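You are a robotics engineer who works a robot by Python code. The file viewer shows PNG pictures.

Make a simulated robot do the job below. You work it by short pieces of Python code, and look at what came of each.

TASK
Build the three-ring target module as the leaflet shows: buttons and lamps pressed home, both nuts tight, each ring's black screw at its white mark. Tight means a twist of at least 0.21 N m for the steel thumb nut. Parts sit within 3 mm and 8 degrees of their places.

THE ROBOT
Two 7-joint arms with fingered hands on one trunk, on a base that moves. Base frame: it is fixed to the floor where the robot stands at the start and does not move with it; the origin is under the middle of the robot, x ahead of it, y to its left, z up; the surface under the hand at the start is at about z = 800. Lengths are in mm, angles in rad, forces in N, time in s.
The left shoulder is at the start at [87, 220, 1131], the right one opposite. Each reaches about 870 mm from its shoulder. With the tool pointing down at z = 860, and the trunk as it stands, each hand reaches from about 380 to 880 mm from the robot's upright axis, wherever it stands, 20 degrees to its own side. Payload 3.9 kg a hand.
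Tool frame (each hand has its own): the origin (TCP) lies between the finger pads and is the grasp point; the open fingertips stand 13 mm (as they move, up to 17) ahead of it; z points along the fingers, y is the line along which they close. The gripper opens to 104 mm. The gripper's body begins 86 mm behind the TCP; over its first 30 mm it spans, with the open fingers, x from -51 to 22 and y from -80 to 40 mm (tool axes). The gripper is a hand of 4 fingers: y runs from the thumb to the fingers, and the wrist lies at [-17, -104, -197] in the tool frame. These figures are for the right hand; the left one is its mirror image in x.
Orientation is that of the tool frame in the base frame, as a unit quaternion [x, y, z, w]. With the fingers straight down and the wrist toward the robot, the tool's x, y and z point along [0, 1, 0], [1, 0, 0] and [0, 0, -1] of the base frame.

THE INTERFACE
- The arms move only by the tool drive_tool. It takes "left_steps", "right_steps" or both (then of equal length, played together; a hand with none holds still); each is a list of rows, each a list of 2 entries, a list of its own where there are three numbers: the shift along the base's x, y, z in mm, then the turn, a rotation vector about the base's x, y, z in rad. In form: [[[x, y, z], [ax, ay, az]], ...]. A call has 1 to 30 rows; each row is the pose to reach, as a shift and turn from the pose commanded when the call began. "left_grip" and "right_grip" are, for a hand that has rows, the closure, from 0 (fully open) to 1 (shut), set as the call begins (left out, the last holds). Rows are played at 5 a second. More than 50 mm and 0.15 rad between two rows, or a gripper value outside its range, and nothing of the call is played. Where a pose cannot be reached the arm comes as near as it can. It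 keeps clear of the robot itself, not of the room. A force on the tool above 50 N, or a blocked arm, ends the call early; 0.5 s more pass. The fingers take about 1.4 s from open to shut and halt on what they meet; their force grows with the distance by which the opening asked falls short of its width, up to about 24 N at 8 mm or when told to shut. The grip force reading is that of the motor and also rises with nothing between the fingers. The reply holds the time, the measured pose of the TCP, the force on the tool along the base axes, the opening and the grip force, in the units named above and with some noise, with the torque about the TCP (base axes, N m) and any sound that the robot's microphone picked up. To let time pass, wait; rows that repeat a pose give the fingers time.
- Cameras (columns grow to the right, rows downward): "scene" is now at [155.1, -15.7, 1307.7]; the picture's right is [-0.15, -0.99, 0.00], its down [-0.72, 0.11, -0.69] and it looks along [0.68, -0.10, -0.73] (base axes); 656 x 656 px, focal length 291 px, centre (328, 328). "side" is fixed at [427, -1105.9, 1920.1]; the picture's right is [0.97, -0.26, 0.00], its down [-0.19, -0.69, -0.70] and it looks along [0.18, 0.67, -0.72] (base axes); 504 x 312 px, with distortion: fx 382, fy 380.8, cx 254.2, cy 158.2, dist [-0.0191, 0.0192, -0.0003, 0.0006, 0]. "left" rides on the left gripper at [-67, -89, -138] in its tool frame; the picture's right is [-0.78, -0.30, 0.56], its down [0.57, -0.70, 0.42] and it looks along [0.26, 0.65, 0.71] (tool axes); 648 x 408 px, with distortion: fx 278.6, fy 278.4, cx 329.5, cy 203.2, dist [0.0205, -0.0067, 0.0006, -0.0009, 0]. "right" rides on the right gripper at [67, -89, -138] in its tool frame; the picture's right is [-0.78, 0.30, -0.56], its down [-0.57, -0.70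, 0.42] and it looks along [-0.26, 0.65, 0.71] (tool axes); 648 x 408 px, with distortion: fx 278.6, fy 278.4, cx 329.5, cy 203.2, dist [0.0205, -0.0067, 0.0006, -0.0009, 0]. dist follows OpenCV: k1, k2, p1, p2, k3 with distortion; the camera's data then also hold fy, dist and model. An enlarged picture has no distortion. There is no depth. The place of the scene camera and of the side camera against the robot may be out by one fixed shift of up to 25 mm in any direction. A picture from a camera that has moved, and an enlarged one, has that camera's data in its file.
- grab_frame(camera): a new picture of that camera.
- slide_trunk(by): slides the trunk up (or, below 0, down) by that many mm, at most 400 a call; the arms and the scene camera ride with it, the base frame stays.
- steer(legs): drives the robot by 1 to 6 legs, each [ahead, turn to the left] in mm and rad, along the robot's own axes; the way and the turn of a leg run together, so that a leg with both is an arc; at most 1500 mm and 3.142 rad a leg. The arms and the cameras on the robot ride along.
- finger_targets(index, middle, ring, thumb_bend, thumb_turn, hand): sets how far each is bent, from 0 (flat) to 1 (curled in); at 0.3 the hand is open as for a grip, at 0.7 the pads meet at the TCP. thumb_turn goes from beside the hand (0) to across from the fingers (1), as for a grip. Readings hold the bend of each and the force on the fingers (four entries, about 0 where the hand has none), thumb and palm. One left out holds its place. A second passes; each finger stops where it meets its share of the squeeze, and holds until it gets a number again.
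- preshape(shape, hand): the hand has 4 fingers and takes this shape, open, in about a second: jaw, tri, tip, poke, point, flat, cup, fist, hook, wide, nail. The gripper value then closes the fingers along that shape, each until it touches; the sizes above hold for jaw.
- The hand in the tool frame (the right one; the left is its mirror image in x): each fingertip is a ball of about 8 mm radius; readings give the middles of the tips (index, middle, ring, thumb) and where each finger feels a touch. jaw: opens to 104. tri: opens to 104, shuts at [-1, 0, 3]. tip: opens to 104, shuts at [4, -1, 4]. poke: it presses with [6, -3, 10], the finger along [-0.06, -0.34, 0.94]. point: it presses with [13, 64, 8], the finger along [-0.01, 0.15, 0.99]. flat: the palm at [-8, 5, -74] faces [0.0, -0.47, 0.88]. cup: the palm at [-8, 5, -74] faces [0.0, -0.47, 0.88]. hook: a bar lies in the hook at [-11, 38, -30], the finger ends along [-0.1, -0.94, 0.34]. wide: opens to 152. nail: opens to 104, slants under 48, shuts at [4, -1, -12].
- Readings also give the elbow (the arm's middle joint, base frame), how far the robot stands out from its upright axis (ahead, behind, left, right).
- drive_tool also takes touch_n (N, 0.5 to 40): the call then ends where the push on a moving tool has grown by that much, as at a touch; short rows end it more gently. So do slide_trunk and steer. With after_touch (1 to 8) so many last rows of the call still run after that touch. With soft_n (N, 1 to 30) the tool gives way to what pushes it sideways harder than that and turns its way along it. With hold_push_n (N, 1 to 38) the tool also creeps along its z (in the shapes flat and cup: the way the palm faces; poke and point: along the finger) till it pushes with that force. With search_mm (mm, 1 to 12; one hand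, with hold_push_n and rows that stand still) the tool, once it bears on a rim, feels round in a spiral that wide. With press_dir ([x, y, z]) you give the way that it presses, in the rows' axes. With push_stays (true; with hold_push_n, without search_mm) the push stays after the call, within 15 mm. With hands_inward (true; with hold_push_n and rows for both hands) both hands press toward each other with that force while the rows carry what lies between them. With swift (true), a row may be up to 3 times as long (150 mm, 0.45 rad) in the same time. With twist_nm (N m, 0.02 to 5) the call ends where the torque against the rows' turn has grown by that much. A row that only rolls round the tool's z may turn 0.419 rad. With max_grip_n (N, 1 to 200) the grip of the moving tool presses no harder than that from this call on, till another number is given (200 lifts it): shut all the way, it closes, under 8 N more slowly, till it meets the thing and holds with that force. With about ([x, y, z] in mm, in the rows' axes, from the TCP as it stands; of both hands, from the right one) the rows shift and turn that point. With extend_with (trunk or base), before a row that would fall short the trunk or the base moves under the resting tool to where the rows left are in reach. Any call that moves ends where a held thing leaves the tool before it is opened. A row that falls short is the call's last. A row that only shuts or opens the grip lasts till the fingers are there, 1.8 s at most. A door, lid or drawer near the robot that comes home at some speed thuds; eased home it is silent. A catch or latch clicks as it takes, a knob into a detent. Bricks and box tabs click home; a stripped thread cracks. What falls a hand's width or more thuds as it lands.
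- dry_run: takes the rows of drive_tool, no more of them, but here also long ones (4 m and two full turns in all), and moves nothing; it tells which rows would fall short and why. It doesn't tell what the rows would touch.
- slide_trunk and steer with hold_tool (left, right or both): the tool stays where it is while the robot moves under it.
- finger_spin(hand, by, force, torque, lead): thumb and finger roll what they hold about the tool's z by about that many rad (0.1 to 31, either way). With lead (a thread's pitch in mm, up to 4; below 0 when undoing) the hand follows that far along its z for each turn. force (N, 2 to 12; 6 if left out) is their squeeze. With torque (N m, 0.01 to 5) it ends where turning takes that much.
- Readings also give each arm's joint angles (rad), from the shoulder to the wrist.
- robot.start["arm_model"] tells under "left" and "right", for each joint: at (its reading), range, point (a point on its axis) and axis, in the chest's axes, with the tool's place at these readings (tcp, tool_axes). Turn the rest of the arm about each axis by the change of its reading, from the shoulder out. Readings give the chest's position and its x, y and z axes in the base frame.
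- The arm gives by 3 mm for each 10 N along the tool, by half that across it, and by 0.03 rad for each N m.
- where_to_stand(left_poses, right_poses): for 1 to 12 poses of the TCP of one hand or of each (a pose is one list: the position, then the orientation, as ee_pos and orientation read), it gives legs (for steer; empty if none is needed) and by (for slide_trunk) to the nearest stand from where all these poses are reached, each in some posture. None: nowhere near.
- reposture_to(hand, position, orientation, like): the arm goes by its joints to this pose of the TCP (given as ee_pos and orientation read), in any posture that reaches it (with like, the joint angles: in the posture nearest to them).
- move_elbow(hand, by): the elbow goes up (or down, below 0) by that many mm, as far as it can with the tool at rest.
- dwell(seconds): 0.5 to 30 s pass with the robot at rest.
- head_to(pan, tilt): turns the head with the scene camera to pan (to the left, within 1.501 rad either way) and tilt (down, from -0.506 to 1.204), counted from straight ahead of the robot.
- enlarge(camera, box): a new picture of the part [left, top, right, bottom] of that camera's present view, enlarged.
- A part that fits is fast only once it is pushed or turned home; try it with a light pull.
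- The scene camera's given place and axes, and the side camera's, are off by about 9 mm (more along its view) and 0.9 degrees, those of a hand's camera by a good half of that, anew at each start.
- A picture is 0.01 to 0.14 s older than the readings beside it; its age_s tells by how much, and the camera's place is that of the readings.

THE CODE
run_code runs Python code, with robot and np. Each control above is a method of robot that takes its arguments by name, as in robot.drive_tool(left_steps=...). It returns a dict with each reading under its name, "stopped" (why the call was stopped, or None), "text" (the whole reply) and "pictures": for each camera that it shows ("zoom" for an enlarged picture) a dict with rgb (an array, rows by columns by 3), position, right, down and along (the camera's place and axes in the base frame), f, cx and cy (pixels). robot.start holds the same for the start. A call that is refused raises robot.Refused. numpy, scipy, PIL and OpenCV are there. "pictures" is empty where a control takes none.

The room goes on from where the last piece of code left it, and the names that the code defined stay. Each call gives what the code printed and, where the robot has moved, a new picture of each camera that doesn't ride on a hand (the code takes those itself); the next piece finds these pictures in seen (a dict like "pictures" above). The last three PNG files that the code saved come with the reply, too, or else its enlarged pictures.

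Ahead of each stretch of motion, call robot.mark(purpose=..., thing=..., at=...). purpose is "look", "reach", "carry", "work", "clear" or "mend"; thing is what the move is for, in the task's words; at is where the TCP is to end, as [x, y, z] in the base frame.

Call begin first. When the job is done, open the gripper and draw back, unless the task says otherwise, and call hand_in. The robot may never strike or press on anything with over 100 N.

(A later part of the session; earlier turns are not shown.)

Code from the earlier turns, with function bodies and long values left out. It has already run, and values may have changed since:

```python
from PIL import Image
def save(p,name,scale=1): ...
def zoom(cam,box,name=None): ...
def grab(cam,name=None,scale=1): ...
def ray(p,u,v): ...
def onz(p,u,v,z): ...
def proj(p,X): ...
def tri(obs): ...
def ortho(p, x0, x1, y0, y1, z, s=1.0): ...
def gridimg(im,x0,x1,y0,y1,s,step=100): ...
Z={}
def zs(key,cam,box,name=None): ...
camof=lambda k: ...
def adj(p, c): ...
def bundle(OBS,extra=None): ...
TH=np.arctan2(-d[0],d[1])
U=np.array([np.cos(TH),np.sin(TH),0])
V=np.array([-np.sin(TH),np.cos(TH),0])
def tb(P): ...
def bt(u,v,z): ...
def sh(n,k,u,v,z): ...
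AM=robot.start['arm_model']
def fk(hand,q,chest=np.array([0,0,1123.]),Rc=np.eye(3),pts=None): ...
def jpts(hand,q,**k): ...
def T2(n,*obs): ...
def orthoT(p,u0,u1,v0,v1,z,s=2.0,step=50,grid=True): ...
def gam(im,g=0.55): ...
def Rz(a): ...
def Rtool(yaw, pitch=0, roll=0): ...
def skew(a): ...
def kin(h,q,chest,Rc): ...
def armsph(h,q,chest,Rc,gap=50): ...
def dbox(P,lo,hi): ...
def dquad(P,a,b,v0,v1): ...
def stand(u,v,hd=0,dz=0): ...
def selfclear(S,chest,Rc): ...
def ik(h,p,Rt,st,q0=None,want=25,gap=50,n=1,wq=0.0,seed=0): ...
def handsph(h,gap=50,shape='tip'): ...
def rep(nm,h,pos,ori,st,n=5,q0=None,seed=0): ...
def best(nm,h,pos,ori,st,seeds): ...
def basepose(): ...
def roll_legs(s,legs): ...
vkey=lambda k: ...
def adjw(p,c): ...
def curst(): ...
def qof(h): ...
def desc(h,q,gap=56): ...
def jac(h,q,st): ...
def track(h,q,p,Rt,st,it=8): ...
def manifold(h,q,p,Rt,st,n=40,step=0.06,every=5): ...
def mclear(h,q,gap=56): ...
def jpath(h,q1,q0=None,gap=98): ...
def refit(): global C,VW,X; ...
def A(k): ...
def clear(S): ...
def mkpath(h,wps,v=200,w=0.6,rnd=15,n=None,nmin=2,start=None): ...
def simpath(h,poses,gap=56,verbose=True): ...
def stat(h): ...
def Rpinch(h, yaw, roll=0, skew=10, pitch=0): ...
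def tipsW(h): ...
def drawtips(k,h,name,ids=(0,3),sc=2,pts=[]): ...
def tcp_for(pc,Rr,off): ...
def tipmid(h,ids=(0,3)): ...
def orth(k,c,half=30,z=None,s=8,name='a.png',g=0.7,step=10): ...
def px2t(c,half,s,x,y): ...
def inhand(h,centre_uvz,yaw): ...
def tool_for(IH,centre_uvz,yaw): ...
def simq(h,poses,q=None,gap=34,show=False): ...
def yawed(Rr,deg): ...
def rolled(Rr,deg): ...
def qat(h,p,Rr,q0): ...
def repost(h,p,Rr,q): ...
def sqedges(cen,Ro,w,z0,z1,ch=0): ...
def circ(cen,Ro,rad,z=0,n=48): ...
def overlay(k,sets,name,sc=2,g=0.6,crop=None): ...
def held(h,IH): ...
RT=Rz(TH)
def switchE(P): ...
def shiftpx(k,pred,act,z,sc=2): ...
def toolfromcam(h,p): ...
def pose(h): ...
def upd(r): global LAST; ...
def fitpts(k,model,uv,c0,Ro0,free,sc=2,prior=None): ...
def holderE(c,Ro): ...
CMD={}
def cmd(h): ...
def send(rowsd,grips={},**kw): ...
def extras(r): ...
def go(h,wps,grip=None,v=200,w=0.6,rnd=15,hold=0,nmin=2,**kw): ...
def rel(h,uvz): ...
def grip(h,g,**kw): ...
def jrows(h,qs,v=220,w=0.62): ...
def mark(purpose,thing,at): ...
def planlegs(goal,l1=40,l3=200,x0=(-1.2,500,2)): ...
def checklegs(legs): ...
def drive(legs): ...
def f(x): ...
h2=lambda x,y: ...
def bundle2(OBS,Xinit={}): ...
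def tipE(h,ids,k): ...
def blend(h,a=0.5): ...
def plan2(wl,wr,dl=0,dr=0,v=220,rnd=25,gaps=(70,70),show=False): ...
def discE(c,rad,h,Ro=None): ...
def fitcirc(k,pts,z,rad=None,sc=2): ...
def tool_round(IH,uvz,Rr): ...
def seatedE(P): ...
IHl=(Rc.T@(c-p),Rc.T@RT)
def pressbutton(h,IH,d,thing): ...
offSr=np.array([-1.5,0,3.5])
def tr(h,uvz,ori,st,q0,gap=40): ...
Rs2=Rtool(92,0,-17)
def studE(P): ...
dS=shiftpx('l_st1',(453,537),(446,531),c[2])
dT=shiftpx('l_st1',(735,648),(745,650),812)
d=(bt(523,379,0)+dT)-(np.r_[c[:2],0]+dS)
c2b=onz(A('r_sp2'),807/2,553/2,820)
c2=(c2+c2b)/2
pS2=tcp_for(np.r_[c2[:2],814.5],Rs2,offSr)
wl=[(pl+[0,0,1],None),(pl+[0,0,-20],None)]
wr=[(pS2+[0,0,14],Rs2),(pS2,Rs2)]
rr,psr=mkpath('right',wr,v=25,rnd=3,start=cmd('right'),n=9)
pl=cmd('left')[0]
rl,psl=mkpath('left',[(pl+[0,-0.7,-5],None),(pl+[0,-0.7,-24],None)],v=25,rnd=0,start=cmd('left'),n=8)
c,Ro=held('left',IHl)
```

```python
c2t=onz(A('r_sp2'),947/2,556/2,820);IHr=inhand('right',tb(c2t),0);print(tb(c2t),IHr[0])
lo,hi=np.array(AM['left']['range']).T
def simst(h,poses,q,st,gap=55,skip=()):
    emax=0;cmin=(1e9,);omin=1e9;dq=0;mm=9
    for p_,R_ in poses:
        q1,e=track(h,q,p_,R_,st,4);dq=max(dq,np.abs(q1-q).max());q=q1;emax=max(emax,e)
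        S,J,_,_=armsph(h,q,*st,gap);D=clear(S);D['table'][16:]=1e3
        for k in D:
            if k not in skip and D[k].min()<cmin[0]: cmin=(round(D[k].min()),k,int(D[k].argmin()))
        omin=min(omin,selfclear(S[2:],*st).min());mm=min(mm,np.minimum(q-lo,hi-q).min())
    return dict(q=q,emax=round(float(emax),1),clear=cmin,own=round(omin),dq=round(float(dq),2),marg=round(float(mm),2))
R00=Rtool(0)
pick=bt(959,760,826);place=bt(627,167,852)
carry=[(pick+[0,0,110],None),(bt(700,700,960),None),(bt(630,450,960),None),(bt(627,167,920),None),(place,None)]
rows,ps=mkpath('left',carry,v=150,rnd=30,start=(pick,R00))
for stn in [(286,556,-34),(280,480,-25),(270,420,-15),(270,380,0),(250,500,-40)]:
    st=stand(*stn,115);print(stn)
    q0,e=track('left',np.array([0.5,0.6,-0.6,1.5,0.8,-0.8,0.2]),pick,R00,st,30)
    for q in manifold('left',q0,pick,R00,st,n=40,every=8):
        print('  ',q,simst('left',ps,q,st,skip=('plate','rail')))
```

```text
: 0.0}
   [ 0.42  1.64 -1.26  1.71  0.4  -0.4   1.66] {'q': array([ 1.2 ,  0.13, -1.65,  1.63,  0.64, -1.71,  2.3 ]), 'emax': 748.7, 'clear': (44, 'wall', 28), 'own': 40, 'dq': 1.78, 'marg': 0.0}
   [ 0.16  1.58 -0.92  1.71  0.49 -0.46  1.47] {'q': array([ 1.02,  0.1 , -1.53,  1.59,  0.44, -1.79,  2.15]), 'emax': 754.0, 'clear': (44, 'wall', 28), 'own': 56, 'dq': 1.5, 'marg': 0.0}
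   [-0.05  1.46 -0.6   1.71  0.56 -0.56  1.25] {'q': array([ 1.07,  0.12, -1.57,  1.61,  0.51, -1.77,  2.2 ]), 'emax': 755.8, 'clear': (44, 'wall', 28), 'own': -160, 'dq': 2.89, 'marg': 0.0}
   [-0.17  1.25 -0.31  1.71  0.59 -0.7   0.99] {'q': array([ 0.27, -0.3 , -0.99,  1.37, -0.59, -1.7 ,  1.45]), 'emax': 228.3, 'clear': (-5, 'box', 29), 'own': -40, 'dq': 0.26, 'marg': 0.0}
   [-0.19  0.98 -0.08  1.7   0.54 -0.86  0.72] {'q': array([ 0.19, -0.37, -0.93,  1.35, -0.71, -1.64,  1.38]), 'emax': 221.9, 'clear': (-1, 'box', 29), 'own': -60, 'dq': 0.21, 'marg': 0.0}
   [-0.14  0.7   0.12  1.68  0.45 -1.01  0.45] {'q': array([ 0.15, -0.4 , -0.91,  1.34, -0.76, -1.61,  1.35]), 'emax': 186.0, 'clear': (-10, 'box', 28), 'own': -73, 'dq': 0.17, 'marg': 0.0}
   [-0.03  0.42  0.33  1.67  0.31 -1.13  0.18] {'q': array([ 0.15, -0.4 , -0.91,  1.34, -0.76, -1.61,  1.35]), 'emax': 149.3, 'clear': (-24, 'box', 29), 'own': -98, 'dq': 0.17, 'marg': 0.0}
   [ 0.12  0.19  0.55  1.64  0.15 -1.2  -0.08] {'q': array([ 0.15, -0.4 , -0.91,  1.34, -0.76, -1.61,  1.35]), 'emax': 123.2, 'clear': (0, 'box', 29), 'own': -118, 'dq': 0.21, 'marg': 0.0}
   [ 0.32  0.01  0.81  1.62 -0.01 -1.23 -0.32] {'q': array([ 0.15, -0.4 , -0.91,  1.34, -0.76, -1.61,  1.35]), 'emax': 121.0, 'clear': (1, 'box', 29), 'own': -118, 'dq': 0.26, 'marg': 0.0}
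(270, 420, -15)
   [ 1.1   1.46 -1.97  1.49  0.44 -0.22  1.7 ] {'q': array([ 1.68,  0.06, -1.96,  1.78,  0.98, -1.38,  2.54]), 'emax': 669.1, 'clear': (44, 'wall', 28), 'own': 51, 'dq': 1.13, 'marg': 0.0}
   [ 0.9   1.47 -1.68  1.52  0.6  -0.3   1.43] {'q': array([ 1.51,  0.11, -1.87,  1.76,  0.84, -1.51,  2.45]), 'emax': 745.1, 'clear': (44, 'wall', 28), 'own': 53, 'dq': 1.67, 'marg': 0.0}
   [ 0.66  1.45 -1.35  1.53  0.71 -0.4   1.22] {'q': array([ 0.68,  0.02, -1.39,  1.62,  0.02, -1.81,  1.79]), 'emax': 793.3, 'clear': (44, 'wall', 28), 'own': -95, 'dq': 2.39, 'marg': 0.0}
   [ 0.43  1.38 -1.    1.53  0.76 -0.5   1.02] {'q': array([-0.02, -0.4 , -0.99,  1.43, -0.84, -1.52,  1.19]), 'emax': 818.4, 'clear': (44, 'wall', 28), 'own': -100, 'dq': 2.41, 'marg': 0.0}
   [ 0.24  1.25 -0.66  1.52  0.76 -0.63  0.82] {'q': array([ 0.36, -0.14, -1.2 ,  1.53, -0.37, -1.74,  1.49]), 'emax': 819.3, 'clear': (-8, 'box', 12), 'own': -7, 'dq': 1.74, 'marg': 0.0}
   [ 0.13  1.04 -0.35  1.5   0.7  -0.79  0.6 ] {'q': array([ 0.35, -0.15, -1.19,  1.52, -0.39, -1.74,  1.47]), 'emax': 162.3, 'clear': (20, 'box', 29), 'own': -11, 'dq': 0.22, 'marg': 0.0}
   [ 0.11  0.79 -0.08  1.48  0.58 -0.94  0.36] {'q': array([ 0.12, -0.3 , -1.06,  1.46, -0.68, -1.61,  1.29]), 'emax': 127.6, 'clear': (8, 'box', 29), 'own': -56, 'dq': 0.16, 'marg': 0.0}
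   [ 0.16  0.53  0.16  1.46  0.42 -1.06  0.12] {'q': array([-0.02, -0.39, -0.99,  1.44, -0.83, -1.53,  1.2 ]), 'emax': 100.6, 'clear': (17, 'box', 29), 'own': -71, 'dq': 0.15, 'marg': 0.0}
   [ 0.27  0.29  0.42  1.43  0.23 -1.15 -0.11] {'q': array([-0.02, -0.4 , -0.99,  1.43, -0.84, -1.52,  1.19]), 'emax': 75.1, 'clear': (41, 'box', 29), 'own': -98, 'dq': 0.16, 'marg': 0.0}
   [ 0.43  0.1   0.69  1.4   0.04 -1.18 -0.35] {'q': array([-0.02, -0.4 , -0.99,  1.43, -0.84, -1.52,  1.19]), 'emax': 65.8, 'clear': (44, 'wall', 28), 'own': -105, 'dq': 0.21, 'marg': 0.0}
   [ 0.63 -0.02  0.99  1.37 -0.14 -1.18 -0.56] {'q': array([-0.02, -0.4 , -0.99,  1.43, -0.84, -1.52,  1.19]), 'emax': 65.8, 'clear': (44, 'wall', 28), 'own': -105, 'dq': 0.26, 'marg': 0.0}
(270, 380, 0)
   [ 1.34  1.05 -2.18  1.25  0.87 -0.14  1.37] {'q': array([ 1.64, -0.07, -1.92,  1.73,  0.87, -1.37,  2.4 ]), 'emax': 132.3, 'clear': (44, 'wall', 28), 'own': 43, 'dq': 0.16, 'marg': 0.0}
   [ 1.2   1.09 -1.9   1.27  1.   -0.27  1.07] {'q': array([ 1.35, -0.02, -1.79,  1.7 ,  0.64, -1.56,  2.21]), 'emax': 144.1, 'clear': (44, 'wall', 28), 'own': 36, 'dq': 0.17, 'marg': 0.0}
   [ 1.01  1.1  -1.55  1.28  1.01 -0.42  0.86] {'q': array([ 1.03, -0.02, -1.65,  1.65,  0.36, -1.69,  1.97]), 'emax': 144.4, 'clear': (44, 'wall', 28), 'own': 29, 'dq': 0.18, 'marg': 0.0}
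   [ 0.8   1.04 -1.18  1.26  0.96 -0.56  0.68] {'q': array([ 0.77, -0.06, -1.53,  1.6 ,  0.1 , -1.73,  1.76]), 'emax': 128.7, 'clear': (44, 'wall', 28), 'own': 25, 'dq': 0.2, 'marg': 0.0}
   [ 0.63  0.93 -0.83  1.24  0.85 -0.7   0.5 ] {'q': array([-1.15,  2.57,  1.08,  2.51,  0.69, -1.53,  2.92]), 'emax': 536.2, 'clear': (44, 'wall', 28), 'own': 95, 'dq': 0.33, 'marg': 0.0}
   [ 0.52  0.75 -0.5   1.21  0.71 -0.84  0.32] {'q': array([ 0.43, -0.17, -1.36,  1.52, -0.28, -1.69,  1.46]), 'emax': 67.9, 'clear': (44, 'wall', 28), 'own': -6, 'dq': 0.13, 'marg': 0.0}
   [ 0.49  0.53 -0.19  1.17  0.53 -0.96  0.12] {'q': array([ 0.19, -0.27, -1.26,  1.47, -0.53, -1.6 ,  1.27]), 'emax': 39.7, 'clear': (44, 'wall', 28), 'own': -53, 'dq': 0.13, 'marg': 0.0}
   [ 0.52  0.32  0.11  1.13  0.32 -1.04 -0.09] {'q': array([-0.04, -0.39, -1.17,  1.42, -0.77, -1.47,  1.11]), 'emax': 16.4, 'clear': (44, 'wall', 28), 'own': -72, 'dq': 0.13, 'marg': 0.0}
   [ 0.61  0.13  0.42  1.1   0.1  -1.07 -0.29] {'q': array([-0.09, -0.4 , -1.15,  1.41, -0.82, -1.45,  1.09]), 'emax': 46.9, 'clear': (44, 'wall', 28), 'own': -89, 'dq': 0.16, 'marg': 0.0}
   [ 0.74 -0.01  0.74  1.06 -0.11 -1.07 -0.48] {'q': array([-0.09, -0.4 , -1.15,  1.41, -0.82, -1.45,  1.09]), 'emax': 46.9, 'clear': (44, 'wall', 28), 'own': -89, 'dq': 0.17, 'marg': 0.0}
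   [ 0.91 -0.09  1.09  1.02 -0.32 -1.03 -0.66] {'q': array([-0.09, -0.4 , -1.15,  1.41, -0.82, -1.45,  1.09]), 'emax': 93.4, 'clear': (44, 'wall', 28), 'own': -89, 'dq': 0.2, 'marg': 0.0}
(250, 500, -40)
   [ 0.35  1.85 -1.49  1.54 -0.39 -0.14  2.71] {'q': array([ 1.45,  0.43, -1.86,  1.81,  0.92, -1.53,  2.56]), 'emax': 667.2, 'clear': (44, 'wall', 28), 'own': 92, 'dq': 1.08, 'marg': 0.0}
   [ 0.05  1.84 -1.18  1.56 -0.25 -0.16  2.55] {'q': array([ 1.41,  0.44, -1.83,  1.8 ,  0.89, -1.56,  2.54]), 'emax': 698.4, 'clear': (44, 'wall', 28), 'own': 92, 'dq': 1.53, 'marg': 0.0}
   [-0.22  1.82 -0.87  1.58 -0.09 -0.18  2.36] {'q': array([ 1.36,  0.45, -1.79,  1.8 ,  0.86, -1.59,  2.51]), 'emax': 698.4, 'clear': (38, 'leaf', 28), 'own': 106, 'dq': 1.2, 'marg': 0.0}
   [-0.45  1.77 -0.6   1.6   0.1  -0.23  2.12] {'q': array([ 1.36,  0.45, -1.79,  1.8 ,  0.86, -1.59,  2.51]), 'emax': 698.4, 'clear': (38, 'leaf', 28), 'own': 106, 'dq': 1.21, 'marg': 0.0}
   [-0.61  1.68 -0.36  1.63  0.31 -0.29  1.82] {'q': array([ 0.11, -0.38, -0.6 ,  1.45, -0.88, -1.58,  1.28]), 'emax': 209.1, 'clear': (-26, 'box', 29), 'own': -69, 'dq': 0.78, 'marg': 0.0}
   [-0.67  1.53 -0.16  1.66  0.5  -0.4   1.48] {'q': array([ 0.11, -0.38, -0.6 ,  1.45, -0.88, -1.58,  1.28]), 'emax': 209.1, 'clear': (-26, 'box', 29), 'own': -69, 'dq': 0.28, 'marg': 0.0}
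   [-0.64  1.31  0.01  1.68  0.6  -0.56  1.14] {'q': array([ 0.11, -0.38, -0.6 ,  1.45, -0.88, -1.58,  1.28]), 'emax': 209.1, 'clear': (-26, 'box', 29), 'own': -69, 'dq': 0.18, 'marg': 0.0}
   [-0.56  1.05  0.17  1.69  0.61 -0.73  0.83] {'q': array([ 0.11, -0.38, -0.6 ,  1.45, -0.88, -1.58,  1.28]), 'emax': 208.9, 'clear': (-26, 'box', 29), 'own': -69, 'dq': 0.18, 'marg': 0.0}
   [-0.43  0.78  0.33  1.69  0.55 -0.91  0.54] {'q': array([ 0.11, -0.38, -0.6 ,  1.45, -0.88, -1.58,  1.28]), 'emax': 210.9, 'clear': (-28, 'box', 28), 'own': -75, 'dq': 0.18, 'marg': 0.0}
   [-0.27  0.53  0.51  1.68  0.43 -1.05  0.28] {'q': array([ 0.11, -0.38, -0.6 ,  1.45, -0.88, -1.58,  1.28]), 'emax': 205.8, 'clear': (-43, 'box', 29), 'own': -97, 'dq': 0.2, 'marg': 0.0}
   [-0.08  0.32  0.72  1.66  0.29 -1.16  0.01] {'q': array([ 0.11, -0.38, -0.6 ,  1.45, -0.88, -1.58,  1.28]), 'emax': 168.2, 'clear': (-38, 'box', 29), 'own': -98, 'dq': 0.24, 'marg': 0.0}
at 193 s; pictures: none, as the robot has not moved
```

```python
carry=[(pick+[0,0,75],None),(bt(790,730,915),None),(bt(700,540,905),None),(bt(660,300,895),None),(bt(627,167,890),None),(place,None)]
rows,ps=mkpath('left',carry,v=150,rnd=30,start=(pick,R00))
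import itertools
resu=[]
for stn in [(290,380,-15),(290,330,-15),(290,330,0),(290,300,-25),(270,420,-30),(290,400,-35),(290,260,0),(260,330,-10)]:
  for dz in (190,250):
    st=stand(*stn,dz)
    q0,e=track('left',np.array([0.5,0.6,-0.6,1.5,0.8,-0.8,0.2]),pick,R00,st,30)
    if e>1: print(stn,dz,'unreach',round(e));continue
    oo=[(q,simst('left',ps,q,st,skip=('plate','rail'))) for q in manifold('left',q0,pick,R00,st,n=48,every=6)]
    ok=[(q,o) for q,o in oo if o['emax']<2]
    print(stn,dz,len(ok))
    for q,o in sorted(ok,key=lambda x:-x[1]['own'])[:6:2]: print('    ',q,o)
```

```text
(290, 380, -15) 190 11
     [ 0.74  1.33 -1.7   1.13 -0.33 -0.01  2.36] {'q': array([ 1.14,  0.15, -1.89,  1.72,  0.5 , -1.59,  2.38]), 'emax': 0.0, 'clear': (44, 'wall', 28), 'own': 45, 'dq': 0.13, 'marg': 0.09}
     [ 0.68  1.34 -1.62  1.23  0.14 -0.1   1.85] {'q': array([ 0.77,  0.16, -1.65,  1.65,  0.15, -1.69,  2.07]), 'emax': 0.0, 'clear': (44, 'wall', 28), 'own': 38, 'dq': 0.12, 'marg': 0.08}
     [ 0.52  1.32 -1.34  1.3   0.51 -0.22  1.35] {'q': array([ 0.49,  0.1 , -1.46,  1.59, -0.15, -1.69,  1.81]), 'emax': 0.0, 'clear': (44, 'wall', 28), 'own': 38, 'dq': 0.19, 'marg': 0.09}
(290, 380, -15) 250 10
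     [ 0.51  1.11 -1.37  0.83 -0.56  0.08  2.38] {'q': array([ 0.9 ,  0.1 , -1.87,  1.5 ,  0.3 , -1.52,  2.27]), 'emax': 0.0, 'clear': (44, 'wall', 28), 'own': 74, 'dq': 0.13, 'marg': 0.27}
     [ 0.54  1.13 -1.47  0.93 -0.04 -0.02  1.92] {'q': array([ 0.56,  0.09, -1.59,  1.42, -0.06, -1.55,  1.97]), 'emax': 0.0, 'clear': (44, 'wall', 28), 'own': 53, 'dq': 0.12, 'marg': 0.28}
     [ 0.48  1.12 -1.33  1.03  0.4  -0.12  1.4 ] {'q': array([ 0.34,  0.03, -1.4 ,  1.37, -0.31, -1.5 ,  1.78]), 'emax': 0.0, 'clear': (44, 'wall', 28), 'own': 22, 'dq': 0.13, 'marg': 0.29}
(290, 330, -15) 190 11
     [ 0.57  1.32 -1.49  1.01 -0.21  0.1   2.12] {'q': array([ 0.46,  0.27, -1.49,  1.77, -0.16, -1.7 ,  1.84]), 'emax': 0.0, 'clear': (44, 'wall', 28), 'own': 31, 'dq': 0.22, 'marg': 0.08}
     [ 0.62  1.34 -1.56  1.12  0.31  0.    1.65] {'q': array([ 0.28,  0.21, -1.36,  1.73, -0.33, -1.66,  1.67]), 'emax': 0.0, 'clear': (44, 'wall', 28), 'own': 26, 'dq': 0.28, 'marg': 0.09}
     [ 0.45  1.32 -1.21  1.22  0.89 -0.19  0.9 ] {'q': array([ 0.24,  0.19, -1.33,  1.73, -0.38, -1.64,  1.63]), 'emax': 0.0, 'clear': (44, 'wall', 28), 'own': 23, 'dq': 0.31, 'marg': 0.1}
(290, 330, -15) 250 11
     [ 0.45  1.06 -1.29  0.7  -0.24  0.17  2.  ] {'q': array([ 0.34,  0.21, -1.46,  1.57, -0.28, -1.53,  1.83]), 'emax': 0.0, 'clear': (44, 'wall', 28), 'own': 56, 'dq': 0.16, 'marg': 0.28}
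     [ 0.52  1.11 -1.47  0.82  0.29  0.08  1.59] {'q': array([ 0.2 ,  0.16, -1.34,  1.54, -0.42, -1.49,  1.7 ]), 'emax': 0.0, 'clear': (44, 'wall', 28), 'own': 48, 'dq': 0.19, 'marg': 0.29}
     [ 0.53  1.13 -1.44  0.93  0.78 -0.02  1.09] {'q': array([ 0.11,  0.11, -1.25,  1.52, -0.52, -1.44,  1.62]), 'emax': 0.0, 'clear': (44, 'wall', 28), 'own': 41, 'dq': 0.18, 'marg': 0.3}
(290, 330, 0) 190 11
     [ 1.08  0.95 -2.1   0.91  0.52  0.06  1.65] {'q': array([ 0.94,  0.08, -1.83,  1.68,  0.25, -1.59,  2.09]), 'emax': 0.0, 'clear': (44, 'wall', 28), 'own': 30, 'dq': 0.13, 'marg': 0.18}
     [ 1.08  0.96 -2.03  1.    1.   -0.04  1.13] {'q': array([ 0.74,  0.09, -1.71,  1.65,  0.06, -1.61,  1.91]), 'emax': 0.0, 'clear': (44, 'wall', 28), 'own': 28, 'dq': 0.13, 'marg': 0.18}
     [ 0.92  0.98 -1.62  1.02  1.18 -0.22  0.67] {'q': array([ 0.57,  0.07, -1.61,  1.62, -0.09, -1.61,  1.77]), 'emax': 0.0, 'clear': (44, 'wall', 28), 'own': 28, 'dq': 0.13, 'marg': 0.18}
(290, 330, 0) 250 5
     [ 0.84  0.7  -1.42  0.6   1.64 -0.26  0.03] {'q': array([ 0.39,  0.02, -1.55,  1.39, -0.27, -1.43,  1.71]), 'emax': 0.0, 'clear': (44, 'wall', 28), 'own': 22, 'dq': 0.35, 'marg': 0.38}
     [ 0.7   0.63 -0.88  0.57  1.24 -0.4  -0.06] {'q': array([ 0.08, -0.09, -1.3 ,  1.33, -0.6 , -1.31,  1.45]), 'emax': 0.0, 'clear': (44, 'wall', 28), 'own': -5, 'dq': 0.17, 'marg': 0.32}
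     [ 0.67  0.48 -0.33  0.49  0.89 -0.52 -0.28] {'q': array([-0.28, -0.29, -1.02,  1.26, -1.  , -1.07,  1.21]), 'emax': 0.0, 'clear': (44, 'wall', 28), 'own': -50, 'dq': 0.18, 'marg': 0.11}
(290, 300, -25) 190 3
     [-0.17  1.18 -0.27  1.2   1.19 -0.4   0.22] {'q': array([-0.37, -0.  , -0.9 ,  1.83, -0.87, -1.36,  1.25]), 'emax': 0.0, 'clear': (44, 'wall', 28), 'own': -15, 'dq': 0.16, 'marg': 0.05}
     [-0.15  0.86  0.18  1.17  0.95 -0.67 -0.06] {'q': array([-0.65, -0.31, -0.77,  1.78, -1.13, -1.08,  1.05]), 'emax': 0.0, 'clear': (44, 'wall', 28), 'own': -57, 'dq': 0.12, 'marg': 0.06}
(290, 300, -25) 250 8
     [ 0.08  1.05 -0.69  0.57 -0.51  0.32  1.98] {'q': array([ 0.  ,  0.31, -1.18,  1.72, -0.53, -1.48,  1.69]), 'emax': 0.0, 'clear': (44, 'wall', 28), 'own': 41, 'dq': 0.18, 'marg': 0.08}
     [ 0.14  1.15 -1.02  0.7   0.03  0.23  1.71] {'q': array([-0.1 ,  0.24, -1.09,  1.7 , -0.62, -1.43,  1.6 ]), 'emax': 0.0, 'clear': (44, 'wall', 28), 'own': 38, 'dq': 0.21, 'marg': 0.1}
     [ 0.22  1.22 -1.23  0.83  0.57  0.15  1.32] {'q': array([-0.23,  0.13, -0.97,  1.67, -0.76, -1.33,  1.48]), 'emax': 0.0, 'clear': (44, 'wall', 28), 'own': 35, 'dq': 0.26, 'marg': 0.13}
(270, 420, -30) 190 6
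     [ 0.18  1.5  -1.15  1.16 -0.8   0.02  2.82] {'q': array([ 0.79,  0.33, -1.58,  1.7 ,  0.25, -1.72,  2.2 ]), 'emax': 0.0, 'clear': (44, 'wall', 28), 'own': 41, 'dq': 0.17, 'marg': 0.03}
     [-0.21  1.28 -0.48  1.4   0.59 -0.35  1.07] {'q': array([ 0.23,  0.06, -1.1 ,  1.56, -0.42, -1.66,  1.65]), 'emax': 0.0, 'clear': (44, 'wall', 28), 'own': 30, 'dq': 0.17, 'marg': 0.02}
     [-0.27  0.99 -0.08  1.41  0.66 -0.57  0.6 ] {'q': array([-0.  , -0.14, -0.9 ,  1.49, -0.73, -1.51,  1.43]), 'emax': 0.0, 'clear': (44, 'wall', 28), 'own': -13, 'dq': 0.1, 'marg': 0.11}
(270, 420, -30) 250 9
     [ 0.09  1.25 -0.97  0.93 -0.74  0.05  2.56] {'q': array([ 0.56,  0.22, -1.47,  1.46, -0.  , -1.59,  2.06]), 'emax': 0.0, 'clear': (44, 'wall', 28), 'own': 71, 'dq': 0.12, 'marg': 0.15}
     [ 0.09  1.26 -1.03  1.03 -0.23 -0.05  2.09] {'q': array([ 0.33,  0.12, -1.24,  1.4 , -0.28, -1.55,  1.85]), 'emax': 0.0, 'clear': (44, 'wall', 28), 'own': 45, 'dq': 0.16, 'marg': 0.26}
     [ 0.02  1.23 -0.88  1.11  0.21 -0.14  1.56] {'q': array([ 0.25,  0.07, -1.16,  1.38, -0.39, -1.52,  1.77]), 'emax': 0.0, 'clear': (44, 'wall', 28), 'own': 30, 'dq': 0.17, 'marg': 0.21}
(290, 400, -35) 190 2
     [-0.51  1.02  0.03  1.46  0.7  -0.48  0.64] {'q': array([-0.26, -0.22, -0.79,  1.61, -0.95, -1.41,  1.34]), 'emax': 0.0, 'clear': (44, 'wall', 28), 'own': -30, 'dq': 0.11, 'marg': 0.0}
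(290, 400, -35) 250 3
     [-0.32  1.16 -0.47  1.19  0.37 -0.17  1.24] {'q': array([-0.1 , -0.05, -0.89,  1.46, -0.76, -1.41,  1.58]), 'emax': 0.0, 'clear': (44, 'wall', 28), 'own': 8, 'dq': 0.13, 'marg': 0.03}
     [-0.36  0.99 -0.17  1.24  0.64 -0.33  0.7 ] {'q': array([-0.29, -0.29, -0.68,  1.41, -1.05, -1.21,  1.42]), 'emax': 0.0, 'clear': (44, 'wall', 28), 'own': -44, 'dq': 0.1, 'marg': 0.11}
(290, 260, 0) 190 6
     [ 0.87  0.87 -1.3   0.64  1.84 -0.4  -0.26] {'q': array([ 0.45,  0.29, -1.56,  1.83, -0.2 , -1.59,  1.69]), 'emax': 0.0, 'clear': (44, 'wall', 28), 'own': 28, 'dq': 0.26, 'marg': 0.17}
     [ 0.71  0.79 -0.79  0.64  1.39 -0.53 -0.24] {'q': array([ 0.11,  0.18, -1.33,  1.77, -0.48, -1.49,  1.38]), 'emax': 0.0, 'clear': (44, 'wall', 28), 'own': 16, 'dq': 0.16, 'marg': 0.19}
     [ 0.67  0.63 -0.26  0.58  0.99 -0.67 -0.38] {'q': array([-0.28, -0.05, -1.09,  1.7 , -0.8 , -1.26,  1.06]), 'emax': 0.0, 'clear': (44, 'wall', 28), 'own': -3, 'dq': 0.16, 'marg': 0.22}
(290, 260, 0) 250 unreach 547
(260, 330, -10) 190 11
     [ 0.94  1.13 -1.85  1.02  1.3  -0.07  0.79] {'q': array([ 0.56,  0.23, -1.51,  1.69, -0.07, -1.63,  1.81]), 'emax': 0.0, 'clear': (44, 'wall', 28), 'own': 67, 'dq': 0.18, 'marg': 0.16}
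     [ 0.97  1.11 -2.    0.96  0.87  0.05  1.31] {'q': array([ 0.67,  0.25, -1.58,  1.72,  0.02, -1.63,  1.9 ]), 'emax': 0.0, 'clear': (44, 'wall', 28), 'own': 66, 'dq': 0.15, 'marg': 0.16}
     [ 0.82  1.13 -1.59  1.02  1.32 -0.17  0.61] {'q': array([ 0.51,  0.21, -1.47,  1.68, -0.12, -1.62,  1.76]), 'emax': 0.0, 'clear': (44, 'wall', 28), 'own': 66, 'dq': 0.17, 'marg': 0.17}
(260, 330, -10) 250 4
     [ 0.68  0.81 -1.11  0.56  1.64 -0.31 -0.13] {'q': array([ 0.27,  0.1 , -1.33,  1.45, -0.37, -1.42,  1.64]), 'emax': 0.0, 'clear': (44, 'wall', 28), 'own': 36, 'dq': 0.28, 'marg': 0.37}
     [ 0.59  0.7  -0.57  0.52  1.22 -0.45 -0.22] {'q': array([-0.02, -0.08, -1.06,  1.38, -0.7 , -1.27,  1.38]), 'emax': 0.0, 'clear': (44, 'wall', 28), 'own': -1, 'dq': 0.17, 'marg': 0.32}
at 193 s; pictures: none, as the robot has not moved
```

```python
stM=stand(265,340,-10,195)
Rs=cmd('right')[1];p0=cmd('right')[0]
Rpark=yawed(Rs,-12)
wr=[(p0+bt(-2,-1,30),None),(bt(975,-10,895),None),(bt(900,-75,928),yawed(Rs,-3)),(bt(740,-250,930),Rpark)]
pl=cmd('left')[0]
wl=[(pl+[0,0,48],None),(pl+bt(25,25,98),Rtool(-30))]
out,dm,res=plan2(wl,wr,dl=2,gaps=(40,25),rnd=15)
qr=res['right']['q'];ql=res['left']['q']
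def fkp(h,q,st): return kin(h,q,*st)[2:]
def yawof(Rr): y=Rr[:,1];return np.degrees(np.arctan2(y@V,y@U))
pr,Rr=fkp('right',qr,stM);print(tb(pr),yawof(Rr));pl_,Rl=fkp('left',ql,stM);print(tb(pl_),yawof(Rl))
for yw in (30,45,60):
    Rg=yawed(Rs,yw-92)
    _,ps=mkpath('right',[(tool_round(IHr,(521,-45,886),Rg),Rg),(tool_round(IHr,(521,-45,832),Rg),Rg)],start=(pr,Rr));print(yw,simst('right',ps,qr,stM,25))
_,ps=mkpath('left',[(pick+bt(-60,-10,90),R00),(pick+[0,0,35],R00),(pick,R00)],start=(pl_,Rl));o=simst('left',ps,ql,stM,70,skip=('plate',));print(o)
_,ps=mkpath('left',carry,v=150,rnd=30,start=(pick,R00));o2=simst('left',ps,o['q'],stM,55,skip=('plate',));print(o2)
for yw in (-90,-60,-30):
    Rg=Rtool(yw)
    _,ps=mkpath('left',[(bt(630,200,930),R00),(bt(700,480,930),Rtool(-70)),(bt(778,518,880),Rtool(-80)),(bt(778,518,815),None),(bt(778,518,900),None),(bt(521,379,900),Rg),(bt(521,379,850),Rg)],start=(place,R00));print(yw,simst('left',ps,o2['q'],stM,40))
legs=planlegs(np.array([265,340,-10.]),l1=-70,l3=130,x0=(1.1,350,-1.6));print(legs);print(roll_legs(basepose(),legs)[::8].round())
```

```text
rows 14 arms apart 476
left {'q': array([-0.48,  1.68,  0.1 ,  2.19,  1.89, -0.64, -0.67]), 'emax': np.float64(0.0), 'clear': 50, 'own': 265, 'dq': np.float64(0.1)}
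right {'q': array([-1.11,  1.23,  0.52,  2.51,  1.26, -0.62, -0.67]), 'emax': np.float64(27.8), 'clear': 16, 'own': 176, 'dq': np.float64(0.33)}
[ 537.42  -76.15 1001.97] 43.843545271738506
[ 739.1   599.16 1004.28] -63.65804122661718
30 {'q': array([-0.78,  0.81, -0.22,  2.19,  0.41, -0.48, -0.37]), 'emax': 0.0, 'clear': (34, 'r1', 33), 'own': 132, 'dq': 0.23, 'marg': 0.0}
45 {'q': array([-0.74,  1.07, -0.25,  2.19,  0.8 , -0.38, -0.68]), 'emax': 0.0, 'clear': (25, 'r1', 25), 'own': 159, 'dq': 0.17, 'marg': 0.01}
60 {'q': array([-0.63,  1.3 , -0.29,  2.16,  1.35, -0.35, -1.18]), 'emax': 0.0, 'clear': (15, 'r1', 25), 'own': 191, 'dq': 0.19, 'marg': 0.02}
{'q': array([ 0.41,  0.93, -0.63,  1.02,  0.97, -0.52,  0.27]), 'emax': 0.0, 'clear': (40, 'wall', 28), 'own': 212, 'dq': 0.2, 'marg': 0.34}
{'q': array([ 0.16,  0.02, -1.21,  1.56, -0.49, -1.51,  1.45]), 'emax': 0.0, 'clear': (33, 'rail', 29), 'own': 19, 'dq': 0.13, 'marg': 0.21}
-90 {'q': array([-0.  ,  1.13, -1.15,  2.38,  0.51, -0.66, -0.19]), 'emax': 0.0, 'clear': (-5, 'leaf', 28), 'own': 16, 'dq': 0.3, 'marg': 0.01}
-60 {'q': array([-0.34,  0.97, -1.03,  2.34, -0.1 , -0.71,  0.4 ]), 'emax': 0.0, 'clear': (-5, 'leaf', 28), 'own': -19, 'dq': 0.3, 'marg': 0.02}
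-30 {'q': array([-0.52,  0.76, -1.01,  2.26, -0.58, -0.89,  0.92]), 'emax': 0.0, 'clear': (-5, 'leaf', 28), 'own': -31, 'dq': 0.43, 'marg': 0.06}
[[-70, 1.3458860126795769], [401.84665436871165, 0], [130, -1.927682170454333]]
[[ 289.  -77.   25.]
 [ 280.  -83.   37.]
 [ 271.  -91.   50.]
 [ 265. -100.   62.]
 [ 261. -110.   74.]
 [ 259. -121.   87.]
 [ 260. -132.   99.]
 [ 250.  -79.  100.]
 [ 238.  -15.  100.]
 [ 226.   48.  100.]
 [ 215.  111.  100.]
 [ 203.  174.  100.]
 [ 191.  238.  100.]
 [ 186.  274.   89.]
 [ 189.  295.   72.]
 [ 199.  313.   54.]
 [ 213.  328.   36.]
 [ 232.  337.   19.]
 [ 252.  341.    1.]]
at 193 s; pictures: none, as the robot has not moved
```

```python
def checklegs2(legs,qs,dz=0,gap=60):
    worst={}
    for u,v,hd in roll_legs(basepose(),legs)[::3]:
        st=(bt(u,v,curst()[0][2]+dz),Rz(TH+np.radians(hd)))
        for h in('left','right'):
            S=armsph(h,qs[h],*st,gap)[0];D=clear(S);k=min(D,key=lambda k:D[k].min())
            if D[k].min()<worst.get(h,(1e9,))[0]: worst[h]=(round(D[k].min()),k,int(D[k].argmin()),(round(u),round(v),round(hd)))
    return worst
wr=[(p0+bt(-2,-1,28),None),(bt(980,-15,890),None),(bt(915,-85,915),yawed(Rs,-3)),(bt(785,-255,912),Rpark)]
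wl=[(pl+[0,0,48],None),(pl+bt(25,25,80),Rtool(-30))]
out,dm,res=plan2(wl,wr,dl=2,gaps=(40,25),rnd=15)
legs=planlegs(np.array([265,340,-10.]),l1=-140,l3=80,x0=(1.1,350,-1.6));print(legs);print(roll_legs(basepose(),legs)[::8].round())
print(checklegs2(legs,{h:res[h]['q'] for h in res},95))
qr=res['right']['q'];stM=stand(265,340,-10,208)
pr,Rr=fkp('right',qr,stM);print(tb(pr),yawof(Rr))
for yw in (30,45):
    Rg=yawed(Rs,yw-92)
    _,ps=mkpath('right',[(tool_round(IHr,(521,-45,886),Rg),Rg),(tool_round(IHr,(521,-45,832),Rg),Rg)],start=(pr,Rr));print(yw,simst('right',ps,qr,stM,25))
```

```text
rows 13 arms apart 486
left {'q': array([-0.38,  1.64, -0.03,  2.17,  1.83, -0.64, -0.67]), 'emax': np.float64(0.0), 'clear': 50, 'own': 265, 'dq': np.float64(0.1)}
right {'q': array([-0.95,  1.37,  0.4 ,  2.4 ,  1.34, -0.56, -0.69]), 'emax': np.float64(0.0), 'clear': 17, 'own': 176, 'dq': np.float64(0.33)}
[[-140, 1.1780035302998644], [482.1105909554042, 0], [80, -1.759799688074864]]
[[ 288.  -78.   25.]
 [ 268.  -89.   35.]
 [ 252. -104.   46.]
 [ 238. -121.   57.]
 [ 227. -141.   68.]
 [ 221. -162.   79.]
 [ 219. -185.   89.]
 [ 218. -120.   91.]
 [ 217.  -43.   91.]
 [ 215.   34.   91.]
 [ 214.  111.   91.]
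 [ 213.  189.   91.]
 [ 212.  266.   91.]
 [ 212.  303.   81.]
 [ 216.  315.   65.]
 [ 223.  325.   48.]
 [ 233.  334.   32.]
 [ 244.  339.   16.]
 [ 257.  341.    0.]]
{'left': (153, 'box', 29, (257, 341, 0)), 'right': (91, 'leaf', 33, (226, 329, 42))}
[ 575.57  -80.95 1005.07] 46.341957120666265
30 {'q': array([-0.76,  0.81, -0.25,  2.15,  0.39, -0.45, -0.35]), 'emax': 0.0, 'clear': (34, 'r1', 33), 'own': 135, 'dq': 0.25, 'marg': 0.1}
45 {'q': array([-0.7 ,  1.07, -0.29,  2.15,  0.78, -0.35, -0.67]), 'emax': 0.0, 'clear': (25, 'r1', 25), 'own': 161, 'dq': 0.16, 'marg': 0.11}
at 193 s; pictures: none, as the robot has not moved
```

```python
mark('carry','second spacer',wr[-1][0])
r=send(out,{'left':0.6})
zs('r_sp2','right',[215,170,355,310]);c,Ro=held('right',IHr)
overlay('r_sp2',[discE(c,10,20,Ro)+[circ(c,Ro,4.7,0)]],'b.png')
zs('sc_st1','scene',[80,435,160,515],'a.png')
```

```text
left t 196.4 stopped None tcp [545.09 401.94 906.41] yaw -30.2 F [0.0, 0.7, 0.2] T [0.04, -0.01, -0.03] gap 42.3 gf 0.0 [0.0, 0.0, 0.0, 0.0, 0.0, 0.0]
  q [-0.35  1.63 -0.05  2.16  1.83 -0.65 -0.67] rm box 15 165 hand box 10 70 own 270 elb [ 147.  419. 1251.]
  off cmd [0.91 0.23 0.06] [-0.15  0.36 -0.22]
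right t 196.4 stopped None tcp [ 786.23 -253.91  910.71] yaw 80.1 F [0.4, 0.0, 1.1] T [0.01, -0.01, -0.02] gap 11.7 gf 9.9 [4.8, 6.6, 0.0, 0.0, 9.3, 0.0]
  q [-0.89  1.31  0.36  2.4   1.31 -0.61 -0.7 ] ] arm rec 15 154 hand rec 13 52 own 214 elb [ 452. -546. 1212.]
  off cmd [ 1.23  1.09 -1.29] [-0.07 -0.31  0.1 ]
   right_touch : [[3.3, 7.0, 5.4], [-8.4, 8.6, 3.5], None, [-1.1, -8.4, 4.4]]
   stops so far : 1
at 196 s; pictures: scene, side, b.png, a.png
```

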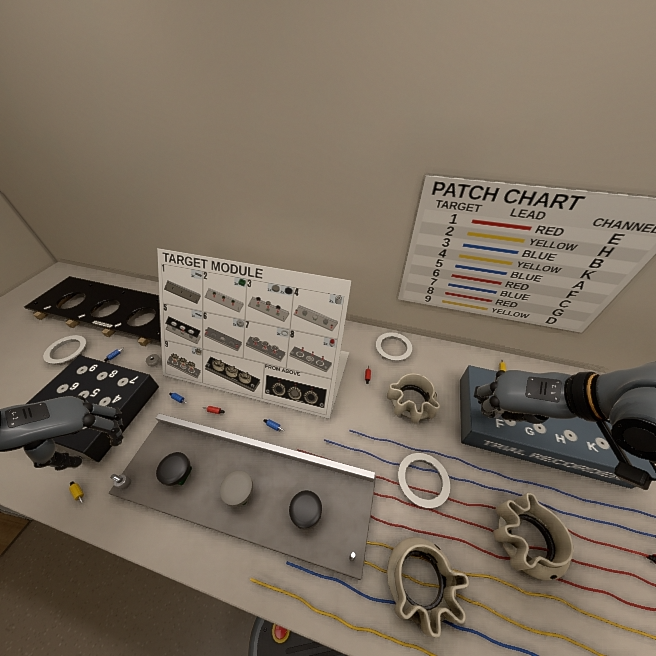

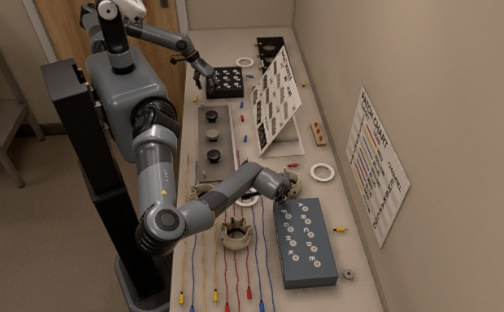

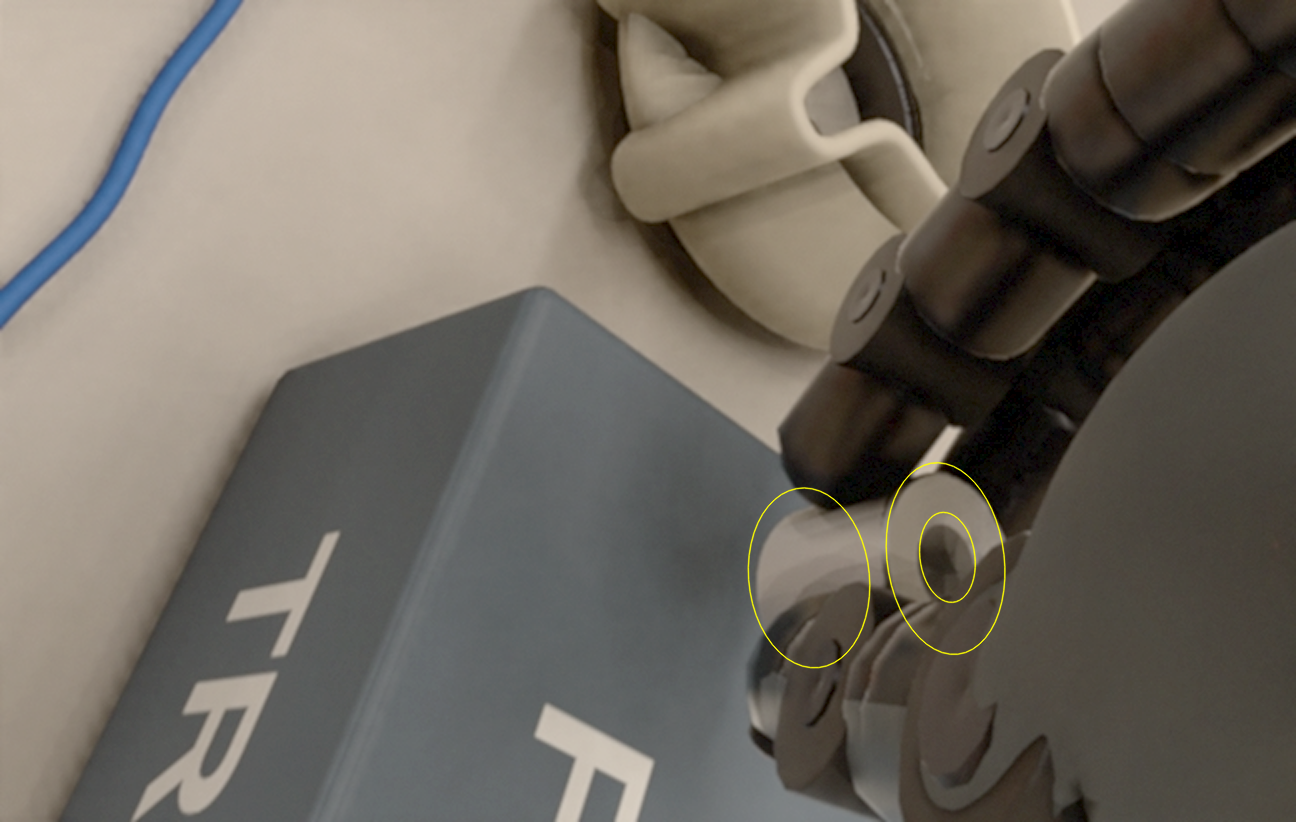

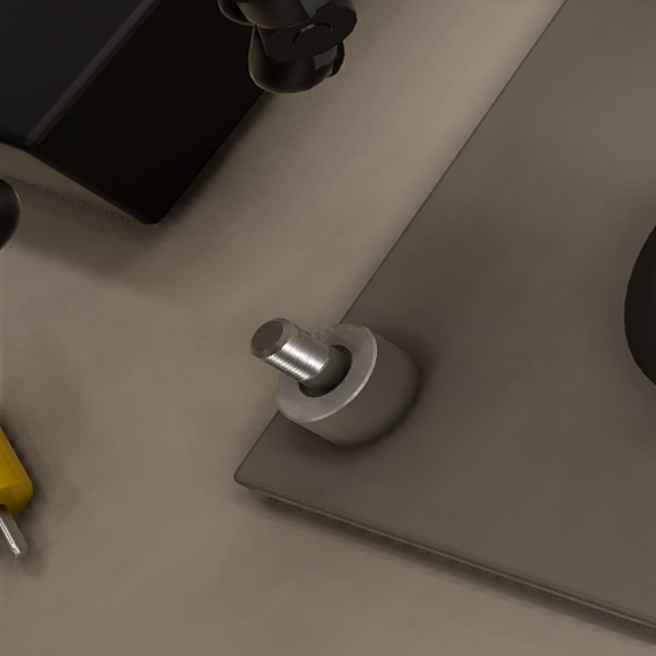

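```python
zs('sc_r1b','scene',[370,525,490,645]);zs('sc_r2b','scene',[478,480,590,592]);zs('sc_r3b','scene',[365,325,465,425]);zs('sc_wFb','scene',[385,440,465,520]);zs('sc_stRb','scene',[315,515,395,595])
Image.fromarray(np.hstack([gam(Z[k]['rgb'],0.7) for k in('sc_r1b','sc_r2b','sc_r3b')])).save('a.png')
print(checklegs2(legs,{h:qof(h) for h in('left','right')},95))
mark('carry','second spacer',bt(575,-81,1005))
r=upd(robot.slide_trunk(by=95));CMD.clear();print(r['stopped'],r['chest position'])
r=drive(legs)
stat('left');stat('right')
```

```text
{'left': (154, 'box', 26, (262, 340, -6)), 'right': (90, 'leaf', 33, (230, 332, 36))}
None [277.8, -119.4, 1329.3]
None 208.1 [296.08 334.58 -14.77] [339.7, 284.5, 1332.1]
   right_touch : [[2.6, 5.9, 5.3], [-10.4, 9.2, 3.2], None, [-0.5, -9.3, 3.6]]
   stops so far : 1
left t 208.1 stopped None tcp [ 790.29  547.25 1000.22] yaw -68.7 F [0.2, 0.1, 0.6] T [0.0, -0.04, 0.0] gap 42.3 gf 0.0 [0.1, 0.0, 0.0, 0.0, 0.0, 0.0]
  q [-0.37  1.65 -0.03  2.17  1.84 -0.64 -0.67] ] arm leaf 15 168 hand leaf 13 61 own 270 elb [ 491.  810. 1349.]
right t 208.1 stopped None tcp [ 566.16 -113.29 1003.82] yaw 41.3 F [-0.1, -0.1, 0.5] T [-0.02, 0.01, 0.03] gap 10.3 gf 10.1 [2.5, 7.5, 0.1, 0.0, 9.5, 0.1]
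  q [-0.89  1.31  0.37  2.4   1.32 -0.62 -0.7 ] ] arm r1 15 247 hand r1 10 146 own 214 elb [ 124. -133. 1306.]
at 208 s; pictures: scene, side, a.png
```

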